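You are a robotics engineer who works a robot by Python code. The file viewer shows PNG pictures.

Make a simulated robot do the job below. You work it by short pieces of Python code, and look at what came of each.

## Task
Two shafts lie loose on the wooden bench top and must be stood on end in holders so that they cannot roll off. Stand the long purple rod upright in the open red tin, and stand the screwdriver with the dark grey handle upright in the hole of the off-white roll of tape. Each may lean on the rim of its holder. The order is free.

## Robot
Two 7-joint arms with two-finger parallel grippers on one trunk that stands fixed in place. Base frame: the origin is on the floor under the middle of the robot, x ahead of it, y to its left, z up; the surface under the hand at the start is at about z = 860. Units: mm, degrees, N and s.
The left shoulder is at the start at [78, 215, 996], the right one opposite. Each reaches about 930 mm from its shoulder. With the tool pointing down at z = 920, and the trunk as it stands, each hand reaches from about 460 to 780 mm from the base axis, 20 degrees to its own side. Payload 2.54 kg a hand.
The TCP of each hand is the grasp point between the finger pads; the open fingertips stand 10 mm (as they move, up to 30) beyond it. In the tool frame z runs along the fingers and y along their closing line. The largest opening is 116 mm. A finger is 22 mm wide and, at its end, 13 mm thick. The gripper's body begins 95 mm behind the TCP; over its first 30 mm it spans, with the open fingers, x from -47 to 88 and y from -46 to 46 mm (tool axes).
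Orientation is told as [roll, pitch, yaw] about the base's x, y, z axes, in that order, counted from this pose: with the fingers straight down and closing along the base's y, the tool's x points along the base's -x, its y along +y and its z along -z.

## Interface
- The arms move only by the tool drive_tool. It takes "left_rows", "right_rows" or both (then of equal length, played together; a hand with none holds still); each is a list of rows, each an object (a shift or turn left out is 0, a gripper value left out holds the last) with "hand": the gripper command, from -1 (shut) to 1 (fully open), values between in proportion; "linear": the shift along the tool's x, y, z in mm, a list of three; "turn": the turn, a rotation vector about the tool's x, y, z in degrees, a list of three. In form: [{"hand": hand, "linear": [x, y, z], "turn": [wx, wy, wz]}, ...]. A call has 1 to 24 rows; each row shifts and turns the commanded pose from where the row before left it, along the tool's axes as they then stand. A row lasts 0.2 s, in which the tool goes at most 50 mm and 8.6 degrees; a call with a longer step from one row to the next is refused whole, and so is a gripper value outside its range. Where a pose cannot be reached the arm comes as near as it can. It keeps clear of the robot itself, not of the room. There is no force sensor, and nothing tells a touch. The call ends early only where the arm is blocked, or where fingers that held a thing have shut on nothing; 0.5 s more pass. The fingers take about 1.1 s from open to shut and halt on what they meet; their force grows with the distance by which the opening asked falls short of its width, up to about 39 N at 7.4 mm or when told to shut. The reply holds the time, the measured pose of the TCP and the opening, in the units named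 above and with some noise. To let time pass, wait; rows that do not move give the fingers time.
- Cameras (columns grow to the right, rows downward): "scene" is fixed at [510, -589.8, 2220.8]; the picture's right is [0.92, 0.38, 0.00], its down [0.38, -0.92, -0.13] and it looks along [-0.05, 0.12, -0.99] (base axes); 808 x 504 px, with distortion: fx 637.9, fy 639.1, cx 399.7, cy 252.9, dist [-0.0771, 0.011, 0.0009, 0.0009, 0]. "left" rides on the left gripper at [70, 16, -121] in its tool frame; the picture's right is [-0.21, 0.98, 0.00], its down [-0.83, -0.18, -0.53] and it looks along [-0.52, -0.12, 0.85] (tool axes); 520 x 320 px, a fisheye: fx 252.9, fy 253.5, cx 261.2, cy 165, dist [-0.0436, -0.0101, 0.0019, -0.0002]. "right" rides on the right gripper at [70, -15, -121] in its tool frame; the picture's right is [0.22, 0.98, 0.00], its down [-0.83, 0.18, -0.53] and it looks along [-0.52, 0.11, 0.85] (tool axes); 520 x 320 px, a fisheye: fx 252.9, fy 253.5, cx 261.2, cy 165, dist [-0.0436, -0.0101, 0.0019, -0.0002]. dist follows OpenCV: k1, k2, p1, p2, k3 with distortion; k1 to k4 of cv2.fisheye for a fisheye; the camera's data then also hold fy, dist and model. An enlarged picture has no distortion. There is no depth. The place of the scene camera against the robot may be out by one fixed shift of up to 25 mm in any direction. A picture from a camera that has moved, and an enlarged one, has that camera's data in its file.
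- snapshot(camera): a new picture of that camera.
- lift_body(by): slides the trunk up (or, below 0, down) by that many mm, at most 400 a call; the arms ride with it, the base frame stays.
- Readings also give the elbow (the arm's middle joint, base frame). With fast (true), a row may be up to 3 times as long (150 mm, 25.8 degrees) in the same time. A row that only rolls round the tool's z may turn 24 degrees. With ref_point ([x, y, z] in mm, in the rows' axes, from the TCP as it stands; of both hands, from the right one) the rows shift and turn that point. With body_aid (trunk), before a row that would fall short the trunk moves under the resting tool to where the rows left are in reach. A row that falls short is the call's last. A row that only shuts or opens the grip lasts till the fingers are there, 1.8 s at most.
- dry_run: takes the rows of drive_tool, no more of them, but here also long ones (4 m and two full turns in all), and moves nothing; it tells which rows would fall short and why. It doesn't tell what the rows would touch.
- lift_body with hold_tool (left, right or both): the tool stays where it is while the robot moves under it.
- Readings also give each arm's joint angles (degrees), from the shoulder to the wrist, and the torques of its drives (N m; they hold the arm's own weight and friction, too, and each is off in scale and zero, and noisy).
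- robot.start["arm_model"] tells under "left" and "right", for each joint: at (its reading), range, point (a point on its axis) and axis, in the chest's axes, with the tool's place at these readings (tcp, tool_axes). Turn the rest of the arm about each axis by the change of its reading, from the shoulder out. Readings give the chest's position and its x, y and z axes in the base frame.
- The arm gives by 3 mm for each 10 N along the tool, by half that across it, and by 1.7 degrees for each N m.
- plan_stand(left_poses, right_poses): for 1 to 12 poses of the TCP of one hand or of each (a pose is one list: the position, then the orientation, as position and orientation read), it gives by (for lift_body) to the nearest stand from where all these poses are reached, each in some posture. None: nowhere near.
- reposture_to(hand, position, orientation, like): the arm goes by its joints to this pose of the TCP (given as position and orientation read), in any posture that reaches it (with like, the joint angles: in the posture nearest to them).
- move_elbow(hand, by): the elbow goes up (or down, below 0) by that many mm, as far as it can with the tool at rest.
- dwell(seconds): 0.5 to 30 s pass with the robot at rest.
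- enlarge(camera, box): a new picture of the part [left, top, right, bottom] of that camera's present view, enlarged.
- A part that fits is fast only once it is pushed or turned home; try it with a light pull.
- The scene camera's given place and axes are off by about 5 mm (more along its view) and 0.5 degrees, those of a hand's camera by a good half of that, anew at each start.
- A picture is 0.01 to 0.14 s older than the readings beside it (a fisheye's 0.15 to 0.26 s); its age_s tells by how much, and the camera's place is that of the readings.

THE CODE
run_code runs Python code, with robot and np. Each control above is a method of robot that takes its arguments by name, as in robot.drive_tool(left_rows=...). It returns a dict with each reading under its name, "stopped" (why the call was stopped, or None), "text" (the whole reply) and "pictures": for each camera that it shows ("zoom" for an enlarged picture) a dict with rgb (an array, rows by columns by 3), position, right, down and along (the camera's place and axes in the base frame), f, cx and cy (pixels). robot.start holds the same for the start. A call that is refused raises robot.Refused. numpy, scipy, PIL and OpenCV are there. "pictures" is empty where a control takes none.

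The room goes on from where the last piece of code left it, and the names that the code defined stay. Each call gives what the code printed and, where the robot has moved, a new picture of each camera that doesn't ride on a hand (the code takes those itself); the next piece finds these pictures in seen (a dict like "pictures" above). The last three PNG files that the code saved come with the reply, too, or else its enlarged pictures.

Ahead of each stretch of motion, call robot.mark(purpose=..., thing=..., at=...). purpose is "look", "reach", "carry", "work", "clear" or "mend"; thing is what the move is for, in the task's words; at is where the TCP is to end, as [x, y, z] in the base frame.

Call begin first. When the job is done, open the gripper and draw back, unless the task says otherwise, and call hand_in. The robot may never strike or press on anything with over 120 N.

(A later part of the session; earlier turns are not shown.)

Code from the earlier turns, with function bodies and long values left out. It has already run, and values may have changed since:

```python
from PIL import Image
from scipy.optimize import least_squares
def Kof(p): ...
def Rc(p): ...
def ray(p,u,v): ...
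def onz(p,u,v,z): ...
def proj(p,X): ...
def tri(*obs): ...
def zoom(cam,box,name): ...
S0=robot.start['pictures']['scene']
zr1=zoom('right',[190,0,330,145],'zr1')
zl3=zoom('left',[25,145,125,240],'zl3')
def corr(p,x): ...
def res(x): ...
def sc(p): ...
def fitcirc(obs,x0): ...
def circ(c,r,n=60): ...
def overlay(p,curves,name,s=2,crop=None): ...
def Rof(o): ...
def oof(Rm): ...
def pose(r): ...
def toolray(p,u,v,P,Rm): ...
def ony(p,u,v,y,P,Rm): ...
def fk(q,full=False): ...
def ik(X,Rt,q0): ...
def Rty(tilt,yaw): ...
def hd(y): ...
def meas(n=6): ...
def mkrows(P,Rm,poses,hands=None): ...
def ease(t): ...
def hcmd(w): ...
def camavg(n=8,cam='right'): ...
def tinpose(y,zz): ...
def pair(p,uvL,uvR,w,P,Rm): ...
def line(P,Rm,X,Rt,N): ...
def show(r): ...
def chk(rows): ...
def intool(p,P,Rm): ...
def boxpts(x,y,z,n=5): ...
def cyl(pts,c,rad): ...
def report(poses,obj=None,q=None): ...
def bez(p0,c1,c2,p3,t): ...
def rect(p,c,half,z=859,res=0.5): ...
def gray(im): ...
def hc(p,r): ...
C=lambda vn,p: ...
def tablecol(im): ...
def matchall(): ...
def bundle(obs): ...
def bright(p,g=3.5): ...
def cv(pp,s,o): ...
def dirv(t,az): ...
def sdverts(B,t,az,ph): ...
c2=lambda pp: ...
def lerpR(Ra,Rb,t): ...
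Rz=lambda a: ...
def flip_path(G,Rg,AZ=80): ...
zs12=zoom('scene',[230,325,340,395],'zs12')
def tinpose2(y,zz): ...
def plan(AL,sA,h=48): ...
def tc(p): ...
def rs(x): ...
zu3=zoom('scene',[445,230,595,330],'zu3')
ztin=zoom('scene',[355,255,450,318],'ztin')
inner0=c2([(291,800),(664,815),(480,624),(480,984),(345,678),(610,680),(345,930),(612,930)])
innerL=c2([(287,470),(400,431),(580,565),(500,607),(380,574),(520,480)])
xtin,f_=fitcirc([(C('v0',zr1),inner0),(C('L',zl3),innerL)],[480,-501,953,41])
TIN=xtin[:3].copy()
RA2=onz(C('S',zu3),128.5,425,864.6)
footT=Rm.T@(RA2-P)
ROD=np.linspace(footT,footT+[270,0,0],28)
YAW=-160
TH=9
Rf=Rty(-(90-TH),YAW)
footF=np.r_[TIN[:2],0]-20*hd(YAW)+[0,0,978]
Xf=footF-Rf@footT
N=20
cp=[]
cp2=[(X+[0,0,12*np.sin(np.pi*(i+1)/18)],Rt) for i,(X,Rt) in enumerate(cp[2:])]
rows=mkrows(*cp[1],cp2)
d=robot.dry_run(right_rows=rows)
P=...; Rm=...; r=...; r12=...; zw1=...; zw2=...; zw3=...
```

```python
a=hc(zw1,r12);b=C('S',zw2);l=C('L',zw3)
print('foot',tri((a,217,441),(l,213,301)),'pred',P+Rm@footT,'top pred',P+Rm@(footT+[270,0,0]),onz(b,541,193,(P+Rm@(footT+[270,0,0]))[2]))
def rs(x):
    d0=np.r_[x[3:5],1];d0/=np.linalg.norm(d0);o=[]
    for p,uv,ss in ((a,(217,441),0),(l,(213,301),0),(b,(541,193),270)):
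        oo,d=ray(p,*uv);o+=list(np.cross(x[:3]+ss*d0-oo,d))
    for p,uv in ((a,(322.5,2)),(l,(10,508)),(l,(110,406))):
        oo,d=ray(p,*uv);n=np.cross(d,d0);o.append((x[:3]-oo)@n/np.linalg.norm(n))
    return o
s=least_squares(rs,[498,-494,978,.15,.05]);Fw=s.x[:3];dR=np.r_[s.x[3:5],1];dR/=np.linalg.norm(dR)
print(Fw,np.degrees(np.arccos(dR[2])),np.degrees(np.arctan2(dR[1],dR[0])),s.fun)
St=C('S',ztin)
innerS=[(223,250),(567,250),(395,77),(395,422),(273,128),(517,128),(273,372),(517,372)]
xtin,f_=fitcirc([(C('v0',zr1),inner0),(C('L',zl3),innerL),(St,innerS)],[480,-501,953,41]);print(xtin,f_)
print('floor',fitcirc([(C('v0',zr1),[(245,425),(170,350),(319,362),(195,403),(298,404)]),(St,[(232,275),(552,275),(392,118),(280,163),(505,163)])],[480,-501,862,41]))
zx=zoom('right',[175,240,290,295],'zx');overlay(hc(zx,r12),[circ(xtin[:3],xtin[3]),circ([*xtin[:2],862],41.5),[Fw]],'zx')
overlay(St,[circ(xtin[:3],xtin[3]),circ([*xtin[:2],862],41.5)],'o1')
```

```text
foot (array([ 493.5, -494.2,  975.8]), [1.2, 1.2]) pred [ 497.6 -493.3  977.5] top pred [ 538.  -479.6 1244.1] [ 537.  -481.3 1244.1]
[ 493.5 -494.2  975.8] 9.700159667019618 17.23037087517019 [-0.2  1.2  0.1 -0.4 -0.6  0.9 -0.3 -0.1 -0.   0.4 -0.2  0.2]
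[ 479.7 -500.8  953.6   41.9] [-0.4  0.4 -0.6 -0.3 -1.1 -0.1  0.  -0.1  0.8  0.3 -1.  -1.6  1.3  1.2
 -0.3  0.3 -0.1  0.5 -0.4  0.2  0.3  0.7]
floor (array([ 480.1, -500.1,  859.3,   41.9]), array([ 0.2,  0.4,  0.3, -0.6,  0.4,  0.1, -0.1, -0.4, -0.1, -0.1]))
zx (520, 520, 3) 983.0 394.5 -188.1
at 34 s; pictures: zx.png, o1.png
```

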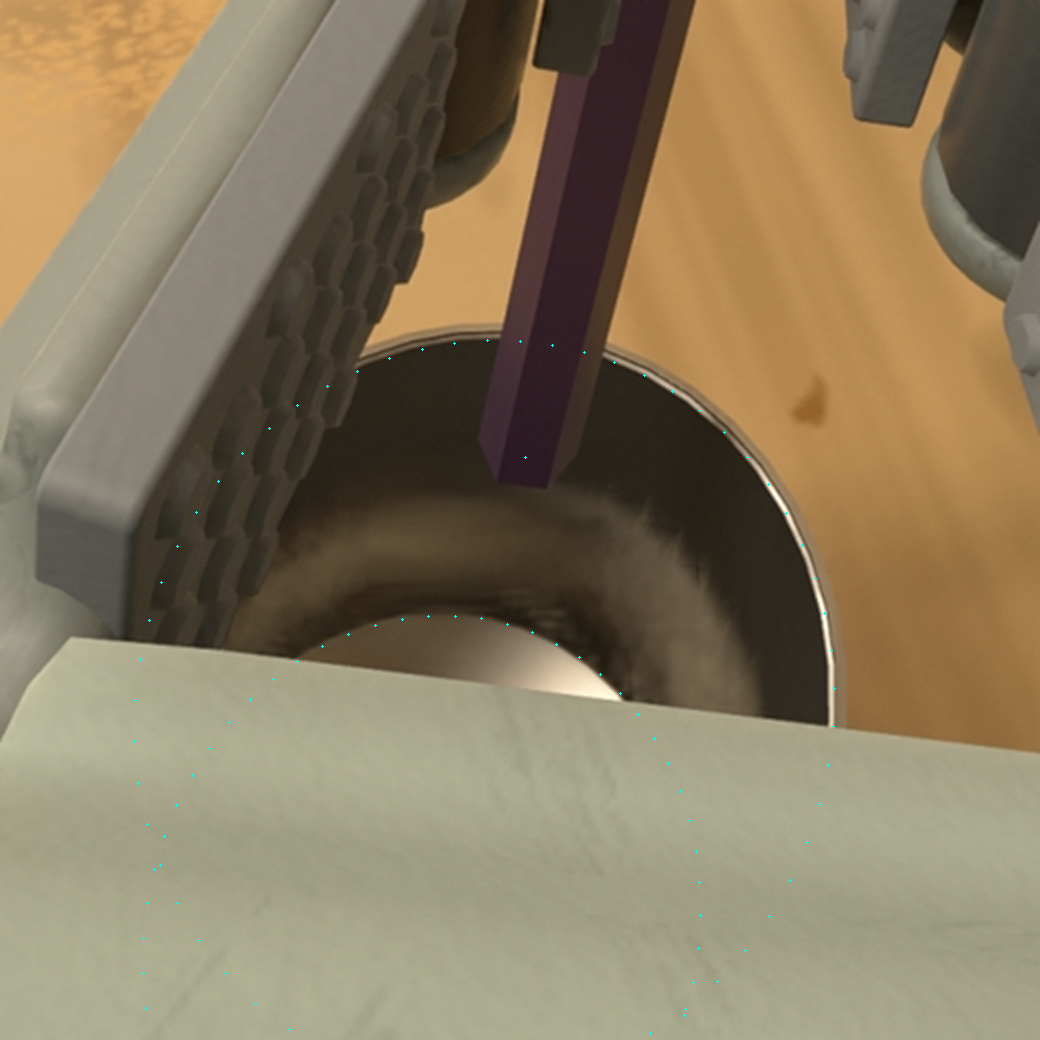

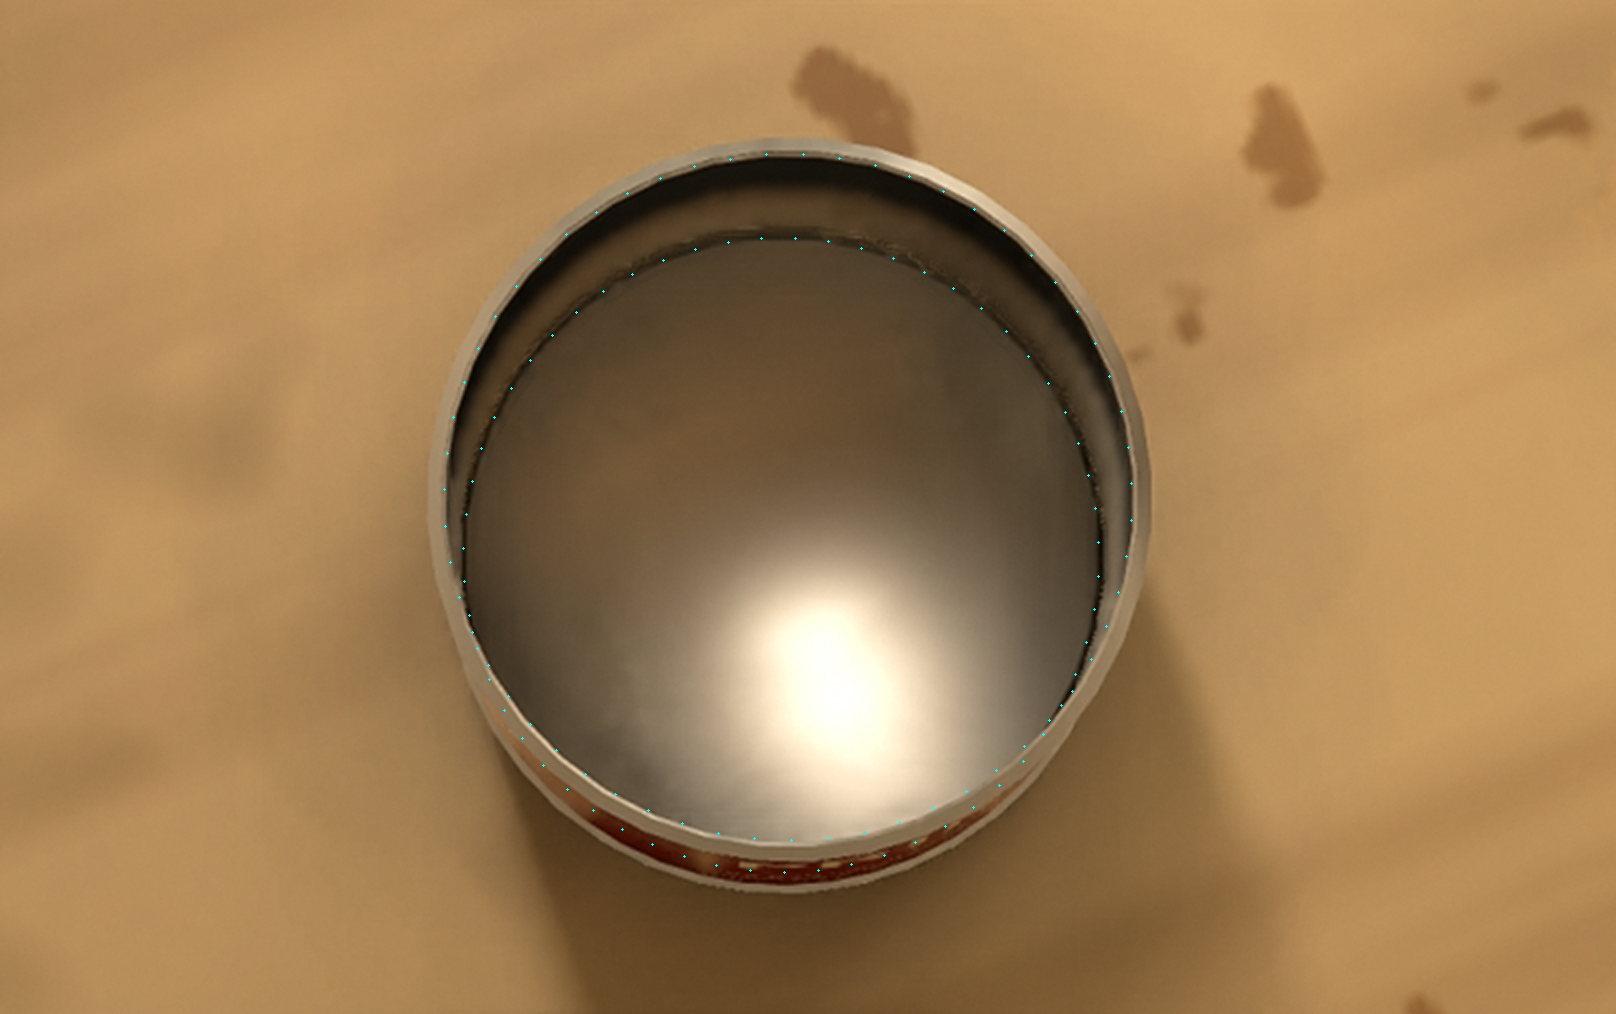

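```python
ax=hc(zx,r12)
Fw=tri((ax,263.75,223.5),(l,212,302))[0];print(Fw)
Fw=(Fw+P+Rm@footT)/2
top=onz(b,541,193,Fw[2]+266.4);dR=(top-Fw)/np.linalg.norm(top-Fw);la=np.degrees(np.arctan2(dR[1],dR[0]));th=np.arccos(dR[2]);print(Fw,la,np.degrees(th))
e=41.9-1.0-5.5-91*np.tan(th)
footF=np.r_[xtin[:2]+[.2,.2],862.3]+e*hd(la);dX=footF-Fw;print(e,dX)
poses=[(P+dX*t,Rm) for t in (.1,.28,.5,.7,.85,.94,.985,1)]
rows=mkrows(P,Rm,poses);chk(rows)
footT2=Rm.T@(Fw-P);dT2=Rm.T@dR
robot.mark(purpose='carry',thing='long purple rod, into the open red tin',at=(P+dX).tolist())
r=robot.drive_tool(right_rows=rows);show(r);print(P+dX)
P,Rm=pose(r);r13=r;print('foot',P+Rm@footT2,footF)
zy1=zoom('right',[175,240,290,295],'zy1')
zy2=zoom('right',[180,180,310,290],'zy2')
zy3=zoom('left',[25,145,125,240],'zy3')
zy4=zoom('scene',[355,255,450,318],'zy4')
Image.fromarray(np.hstack([zx['rgb'],zy1['rgb'],zy2['rgb']])).save('zy.png')
```

```text
[ 494.4 -494.1  977. ]
[ 496.  -493.7  977.2] 16.894031960848203 9.138123725046476
20.762051485997524 [   3.8   -0.8 -114.9]
8 rows; max step 25.3 0.0
{'stopped': None, 'time_s': 35.9, 'right_position': [496.9, -495.4, 1007.5], 'right_orientation': [0.0, 81.0, -160.0], 'right_gripper_width': 11.7, 'right_joint angles': [149.2, 15.7, 115.8, 112.7, 102.7, 94.9, -137.9], 'right_joint torques': [7.08, -7.16, -2.28, -3.88, 0.18, 0.34, 0.17], 'right_elbow': [253.3, -328.3, 1274.0], "right joints allow a turn about the tool's z of": [310.0, -40.0], 'chest position': [47.2, 0.2, 995.1]}
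[ 497.4 -496.  1006.4]
foot [ 499.7 -494.2  863.4] [ 499.8 -494.5  862.3]
zy1 (520, 520, 3) 983.0 394.5 -188.1
zy2 (520, 520, 3) 883.4 328.5 -18.8
zy3 (520, 520, 3) 515.2 833.8 160.6
zy4 (507, 808, 3) 5137.8 381.2 -17.3
at 36 s; pictures: scene, zy3.png, zy4.png, zy.png
```

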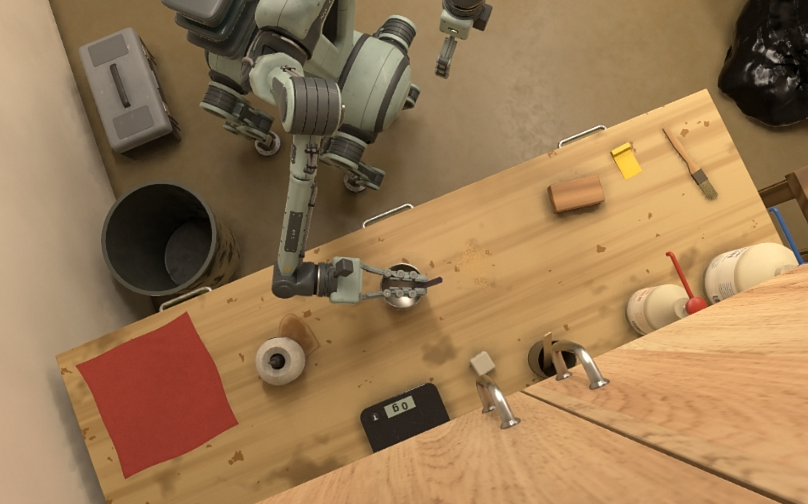

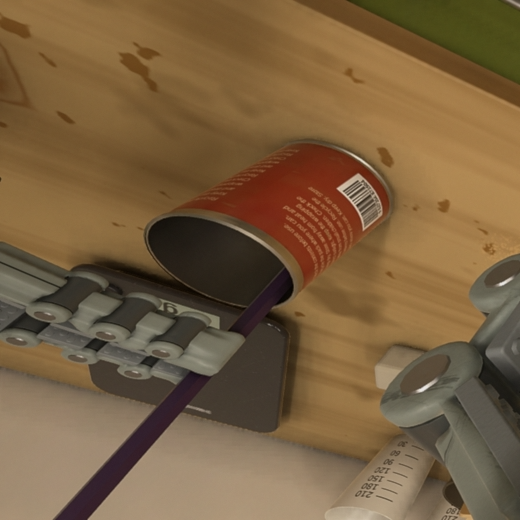

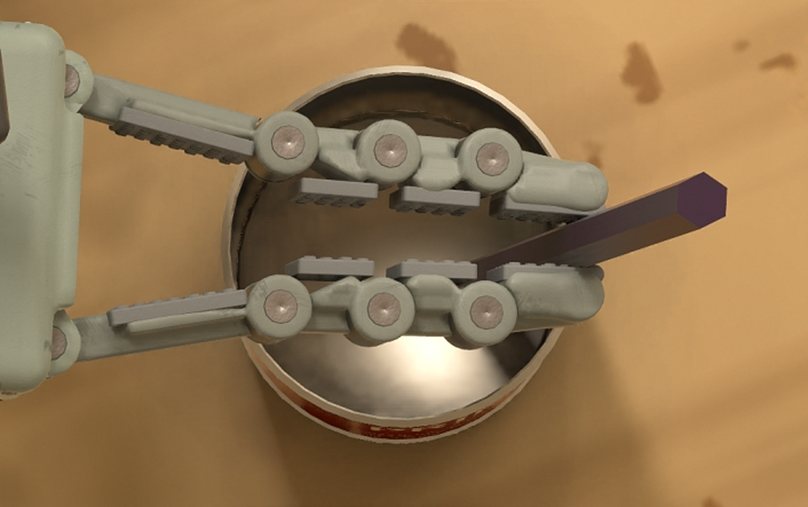

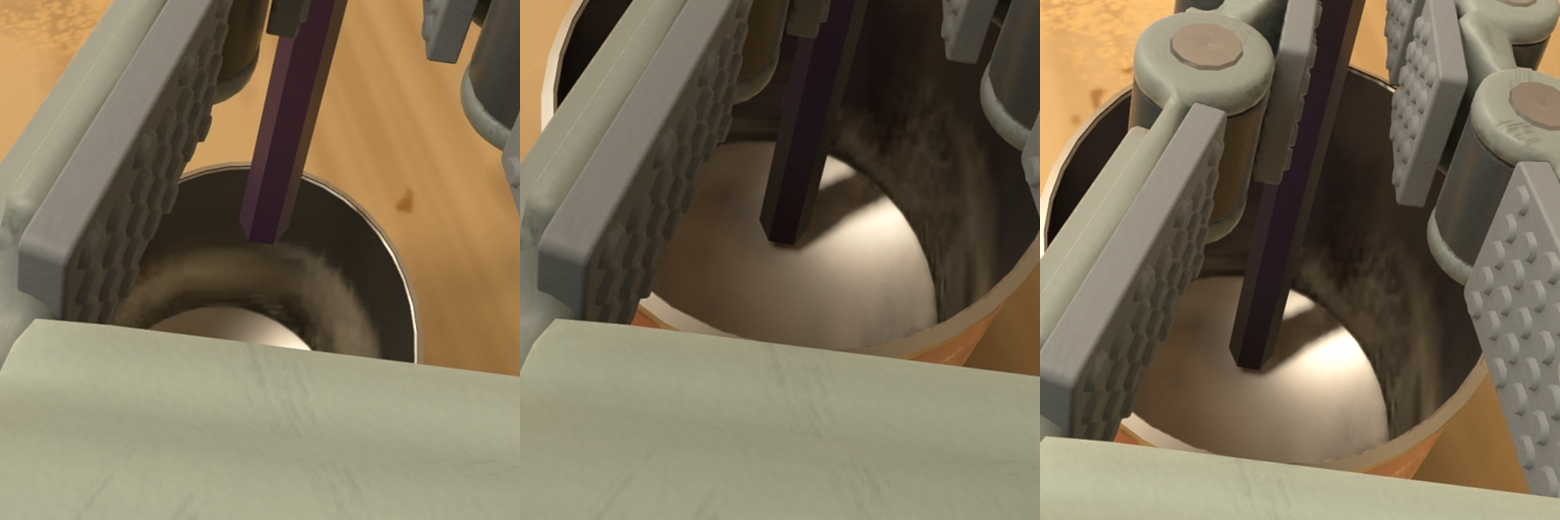

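```python
Xe=P-95*hd(20)+[0,0,75]
robot.mark(purpose='clear',thing='long purple rod',at=Xe.tolist())
r=robot.drive_tool(right_rows=[{'hand':hcmd(40)}]);show(r)
P,Rm=pose(r);r14=r
zz1=zoom('right',[120,10,400,290],'zz1')
zz2=zoom('left',[25,145,125,240],'zz2')
zz3=zoom('scene',[355,255,450,318],'zz3')
```

```text
{'stopped': None, 'time_s': 36.8, 'right_position': [499.1, -495.5, 1005.9], 'right_orientation': [-0.3, 80.9, -160.3], 'right_gripper_width': 40.3, 'right_joint angles': [149.1, 15.8, 116.0, 112.8, 102.9, 94.8, -138.3], 'right_joint torques': [9.92, -8.53, -2.42, -5.19, 1.14, 1.27, 0.08], 'right_elbow': [255.5, -329.1, 1274.0], "right joints allow a turn about the tool's z of": [310.0, -40.0], 'chest position': [48.5, -0.4, 995.0]}
zz1 (520, 520, 3) 336.1 262.9 296.8
zz2 (520, 520, 3) 515.2 833.8 160.6
zz3 (507, 808, 3) 5137.8 381.2 -17.3
at 37 s; pictures: scene, zz1.png, zz2.png, zz3.png
```

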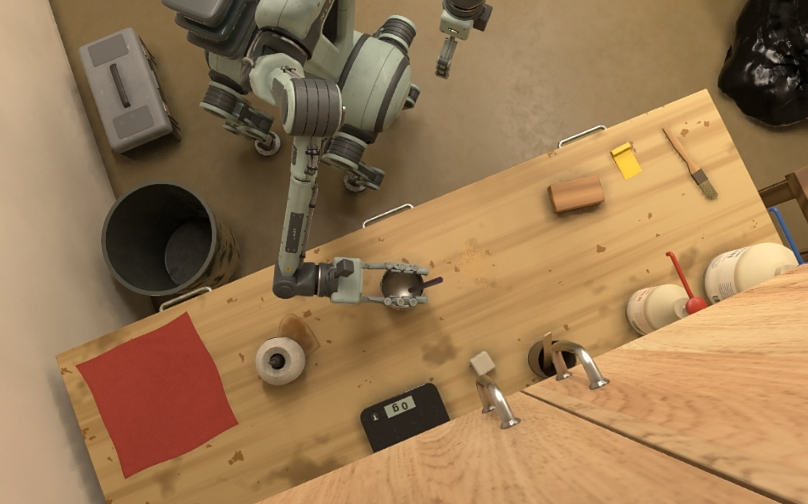

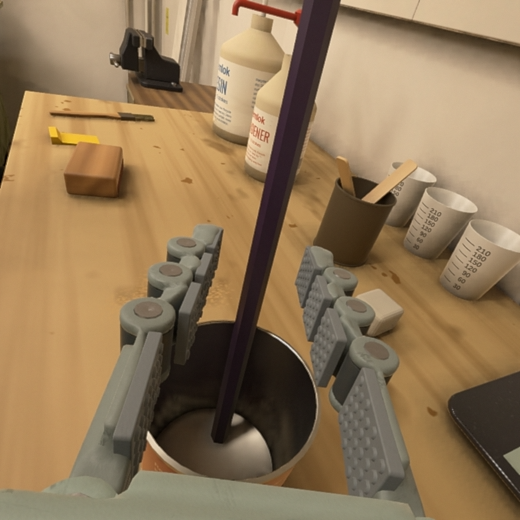

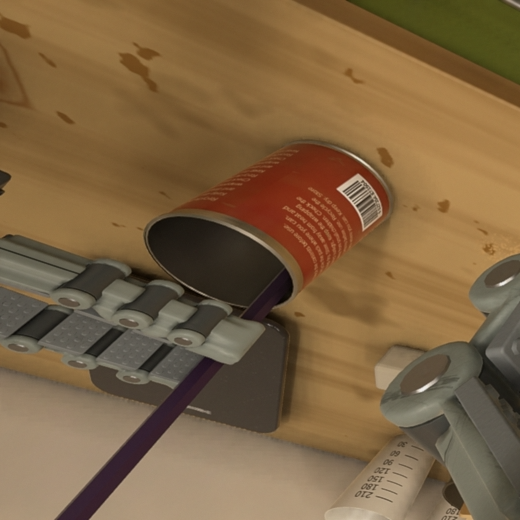

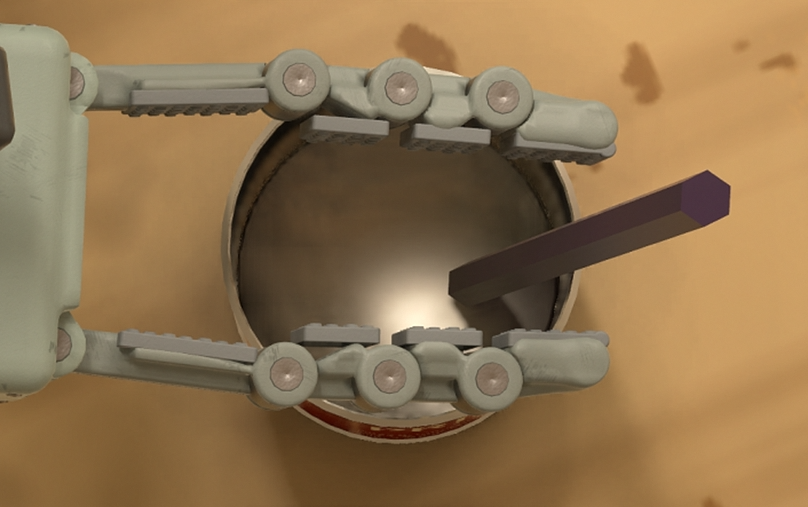

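```python
Xe=P-125*hd(20)+[0,0,70];Re=Rty(-65,-160)
poses=line(P,Rm,Xe,Re,7)
report(poses)
rows=mkrows(P,Rm,poses,[None]+[1]*6);chk(rows)
d=robot.dry_run(right_rows=rows);print(d['text'])
if d['text']=='every row is in reach':
    robot.mark(purpose='clear',thing='long purple rod',at=Xe.tolist())
    r=robot.drive_tool(right_rows=rows);show(r)
    f0=zoom('scene',[355,255,450,318],'f0')
    robot.dwell(seconds=3)
    f1=zoom('scene',[355,255,450,318],'f1')
    f2=zoom('scene',[230,325,340,395],'f2')
    f3=zoom('right',[120,10,400,290],'f3')
    f4=zoom('left',[25,145,125,240],'f4')
    f5=zoom('left',[3,125,40,170],'f5')
    Image.fromarray(np.vstack([np.hstack([f0['rgb'],f1['rgb']]),np.hstack([zs12['rgb'],f2['rgb']])])).save('fa.png')
    Image.fromarray(np.hstack([f3['rgb'],f4['rgb'],f5['rgb']])).save('fb.png')
    S1=robot.snapshot(camera='scene')['pictures']['scene']
    Image.fromarray(np.hstack([S0['rgb'],S1['rgb']])).save('fc.png')
```

```text
[ 487.5 -499.7 1012.8] hand: tab 92 tin 42 roll 94
[ 470.7 -505.8 1022.8] hand: tab 107 tin 51 roll 97
[ 450.8 -513.1 1034.7] hand: tab 125 tin 61 roll 101
[ 429.9 -520.7 1047.1] hand: tab 144 tin 73 roll 109
[ 410.1 -527.9 1059. ] hand: tab 162 tin 84 roll 117
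[ 393.3 -534.  1069. ] hand: tab 178 tin 96 roll 127
[ 381.6 -538.3 1075.9] hand: tab 188 tin 106 roll 135
7 rows; max step 25.5 2.8
every row is in reach
{'stopped': None, 'time_s': 38.7, 'right_position': [378.9, -538.1, 1076.5], 'right_orientation': [-0.4, 64.8, -160.6], 'right_gripper_width': 115.4, 'right_joint angles': [155.2, 10.3, 92.6, 106.2, 81.0, 102.8, -125.7], 'right_joint torques': [6.83, -9.46, -3.31, -5.48, 1.18, 0.91, 0.04], 'right_elbow': [223.0, -297.7, 1305.8], "right joints allow a turn about the tool's z of": [290.0, -50.0], 'chest position': [48.5, -0.3, 995.0]}
f0 (507, 808, 3) 5137.8 381.2 -17.3
f1 (507, 808, 3) 5137.8 381.2 -17.3
f2 (507, 808, 3) 4551.8 1228.9 -514.6
f3 (520, 520, 3) 336.1 262.9 296.8
f4 (520, 520, 3) 515.2 833.8 160.6
f5 (520, 520, 3) 774.7 1523.8 363.2
at 42 s; pictures: scene, fa.png, fb.png, fc.png
```

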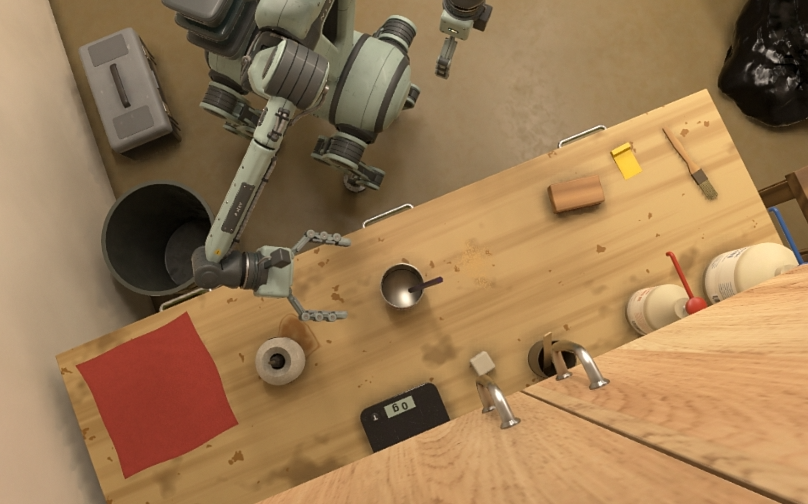

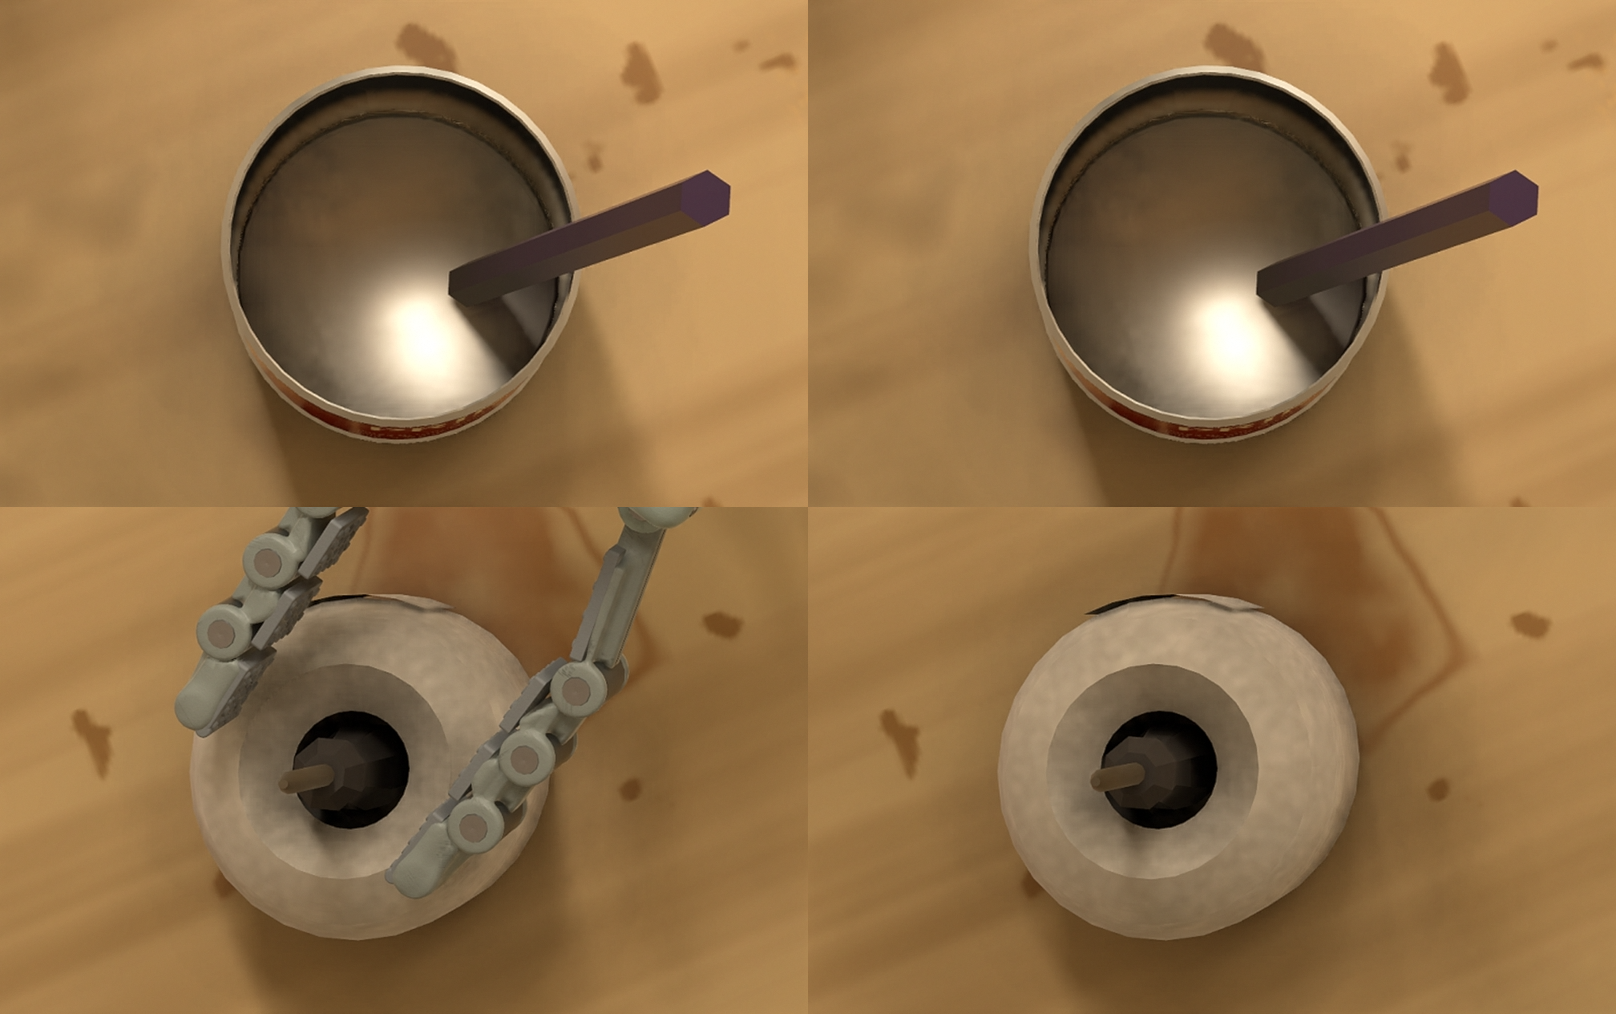

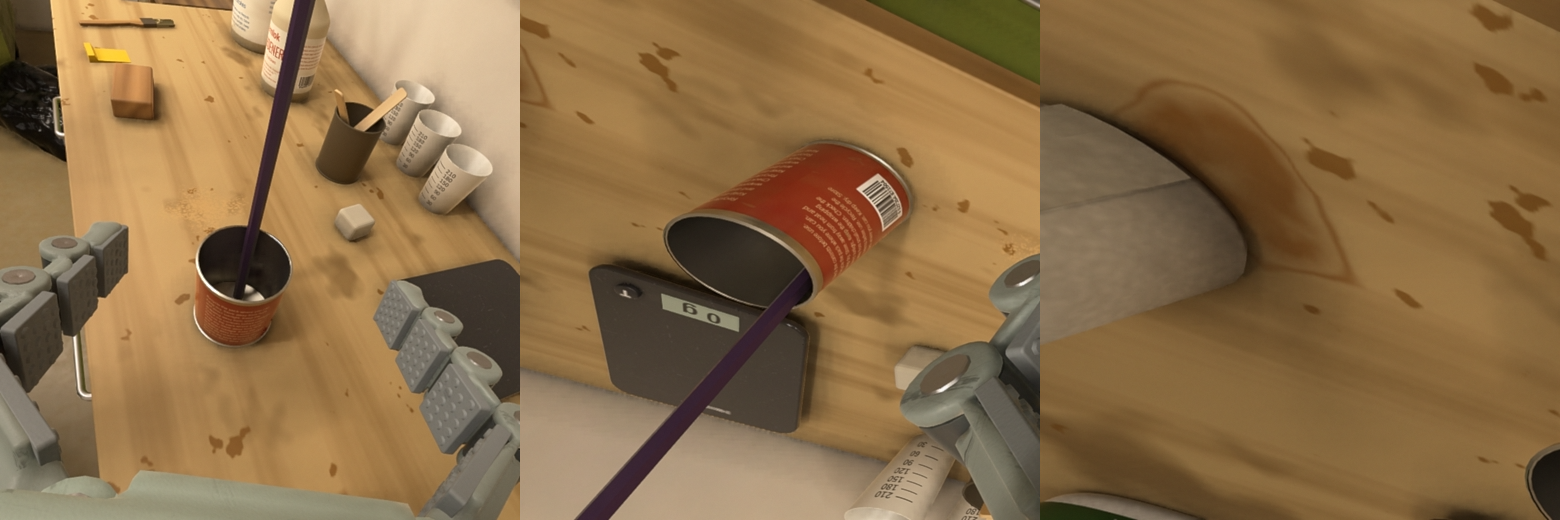

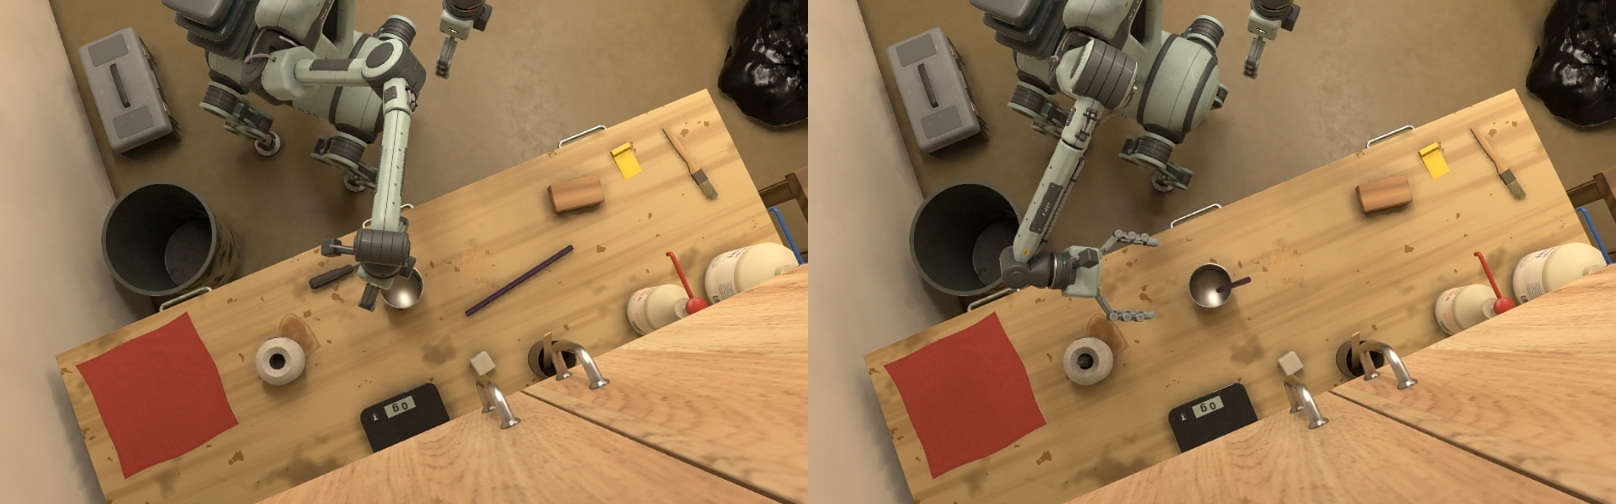

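Request:
hand_in()

```text
Handed in.
```

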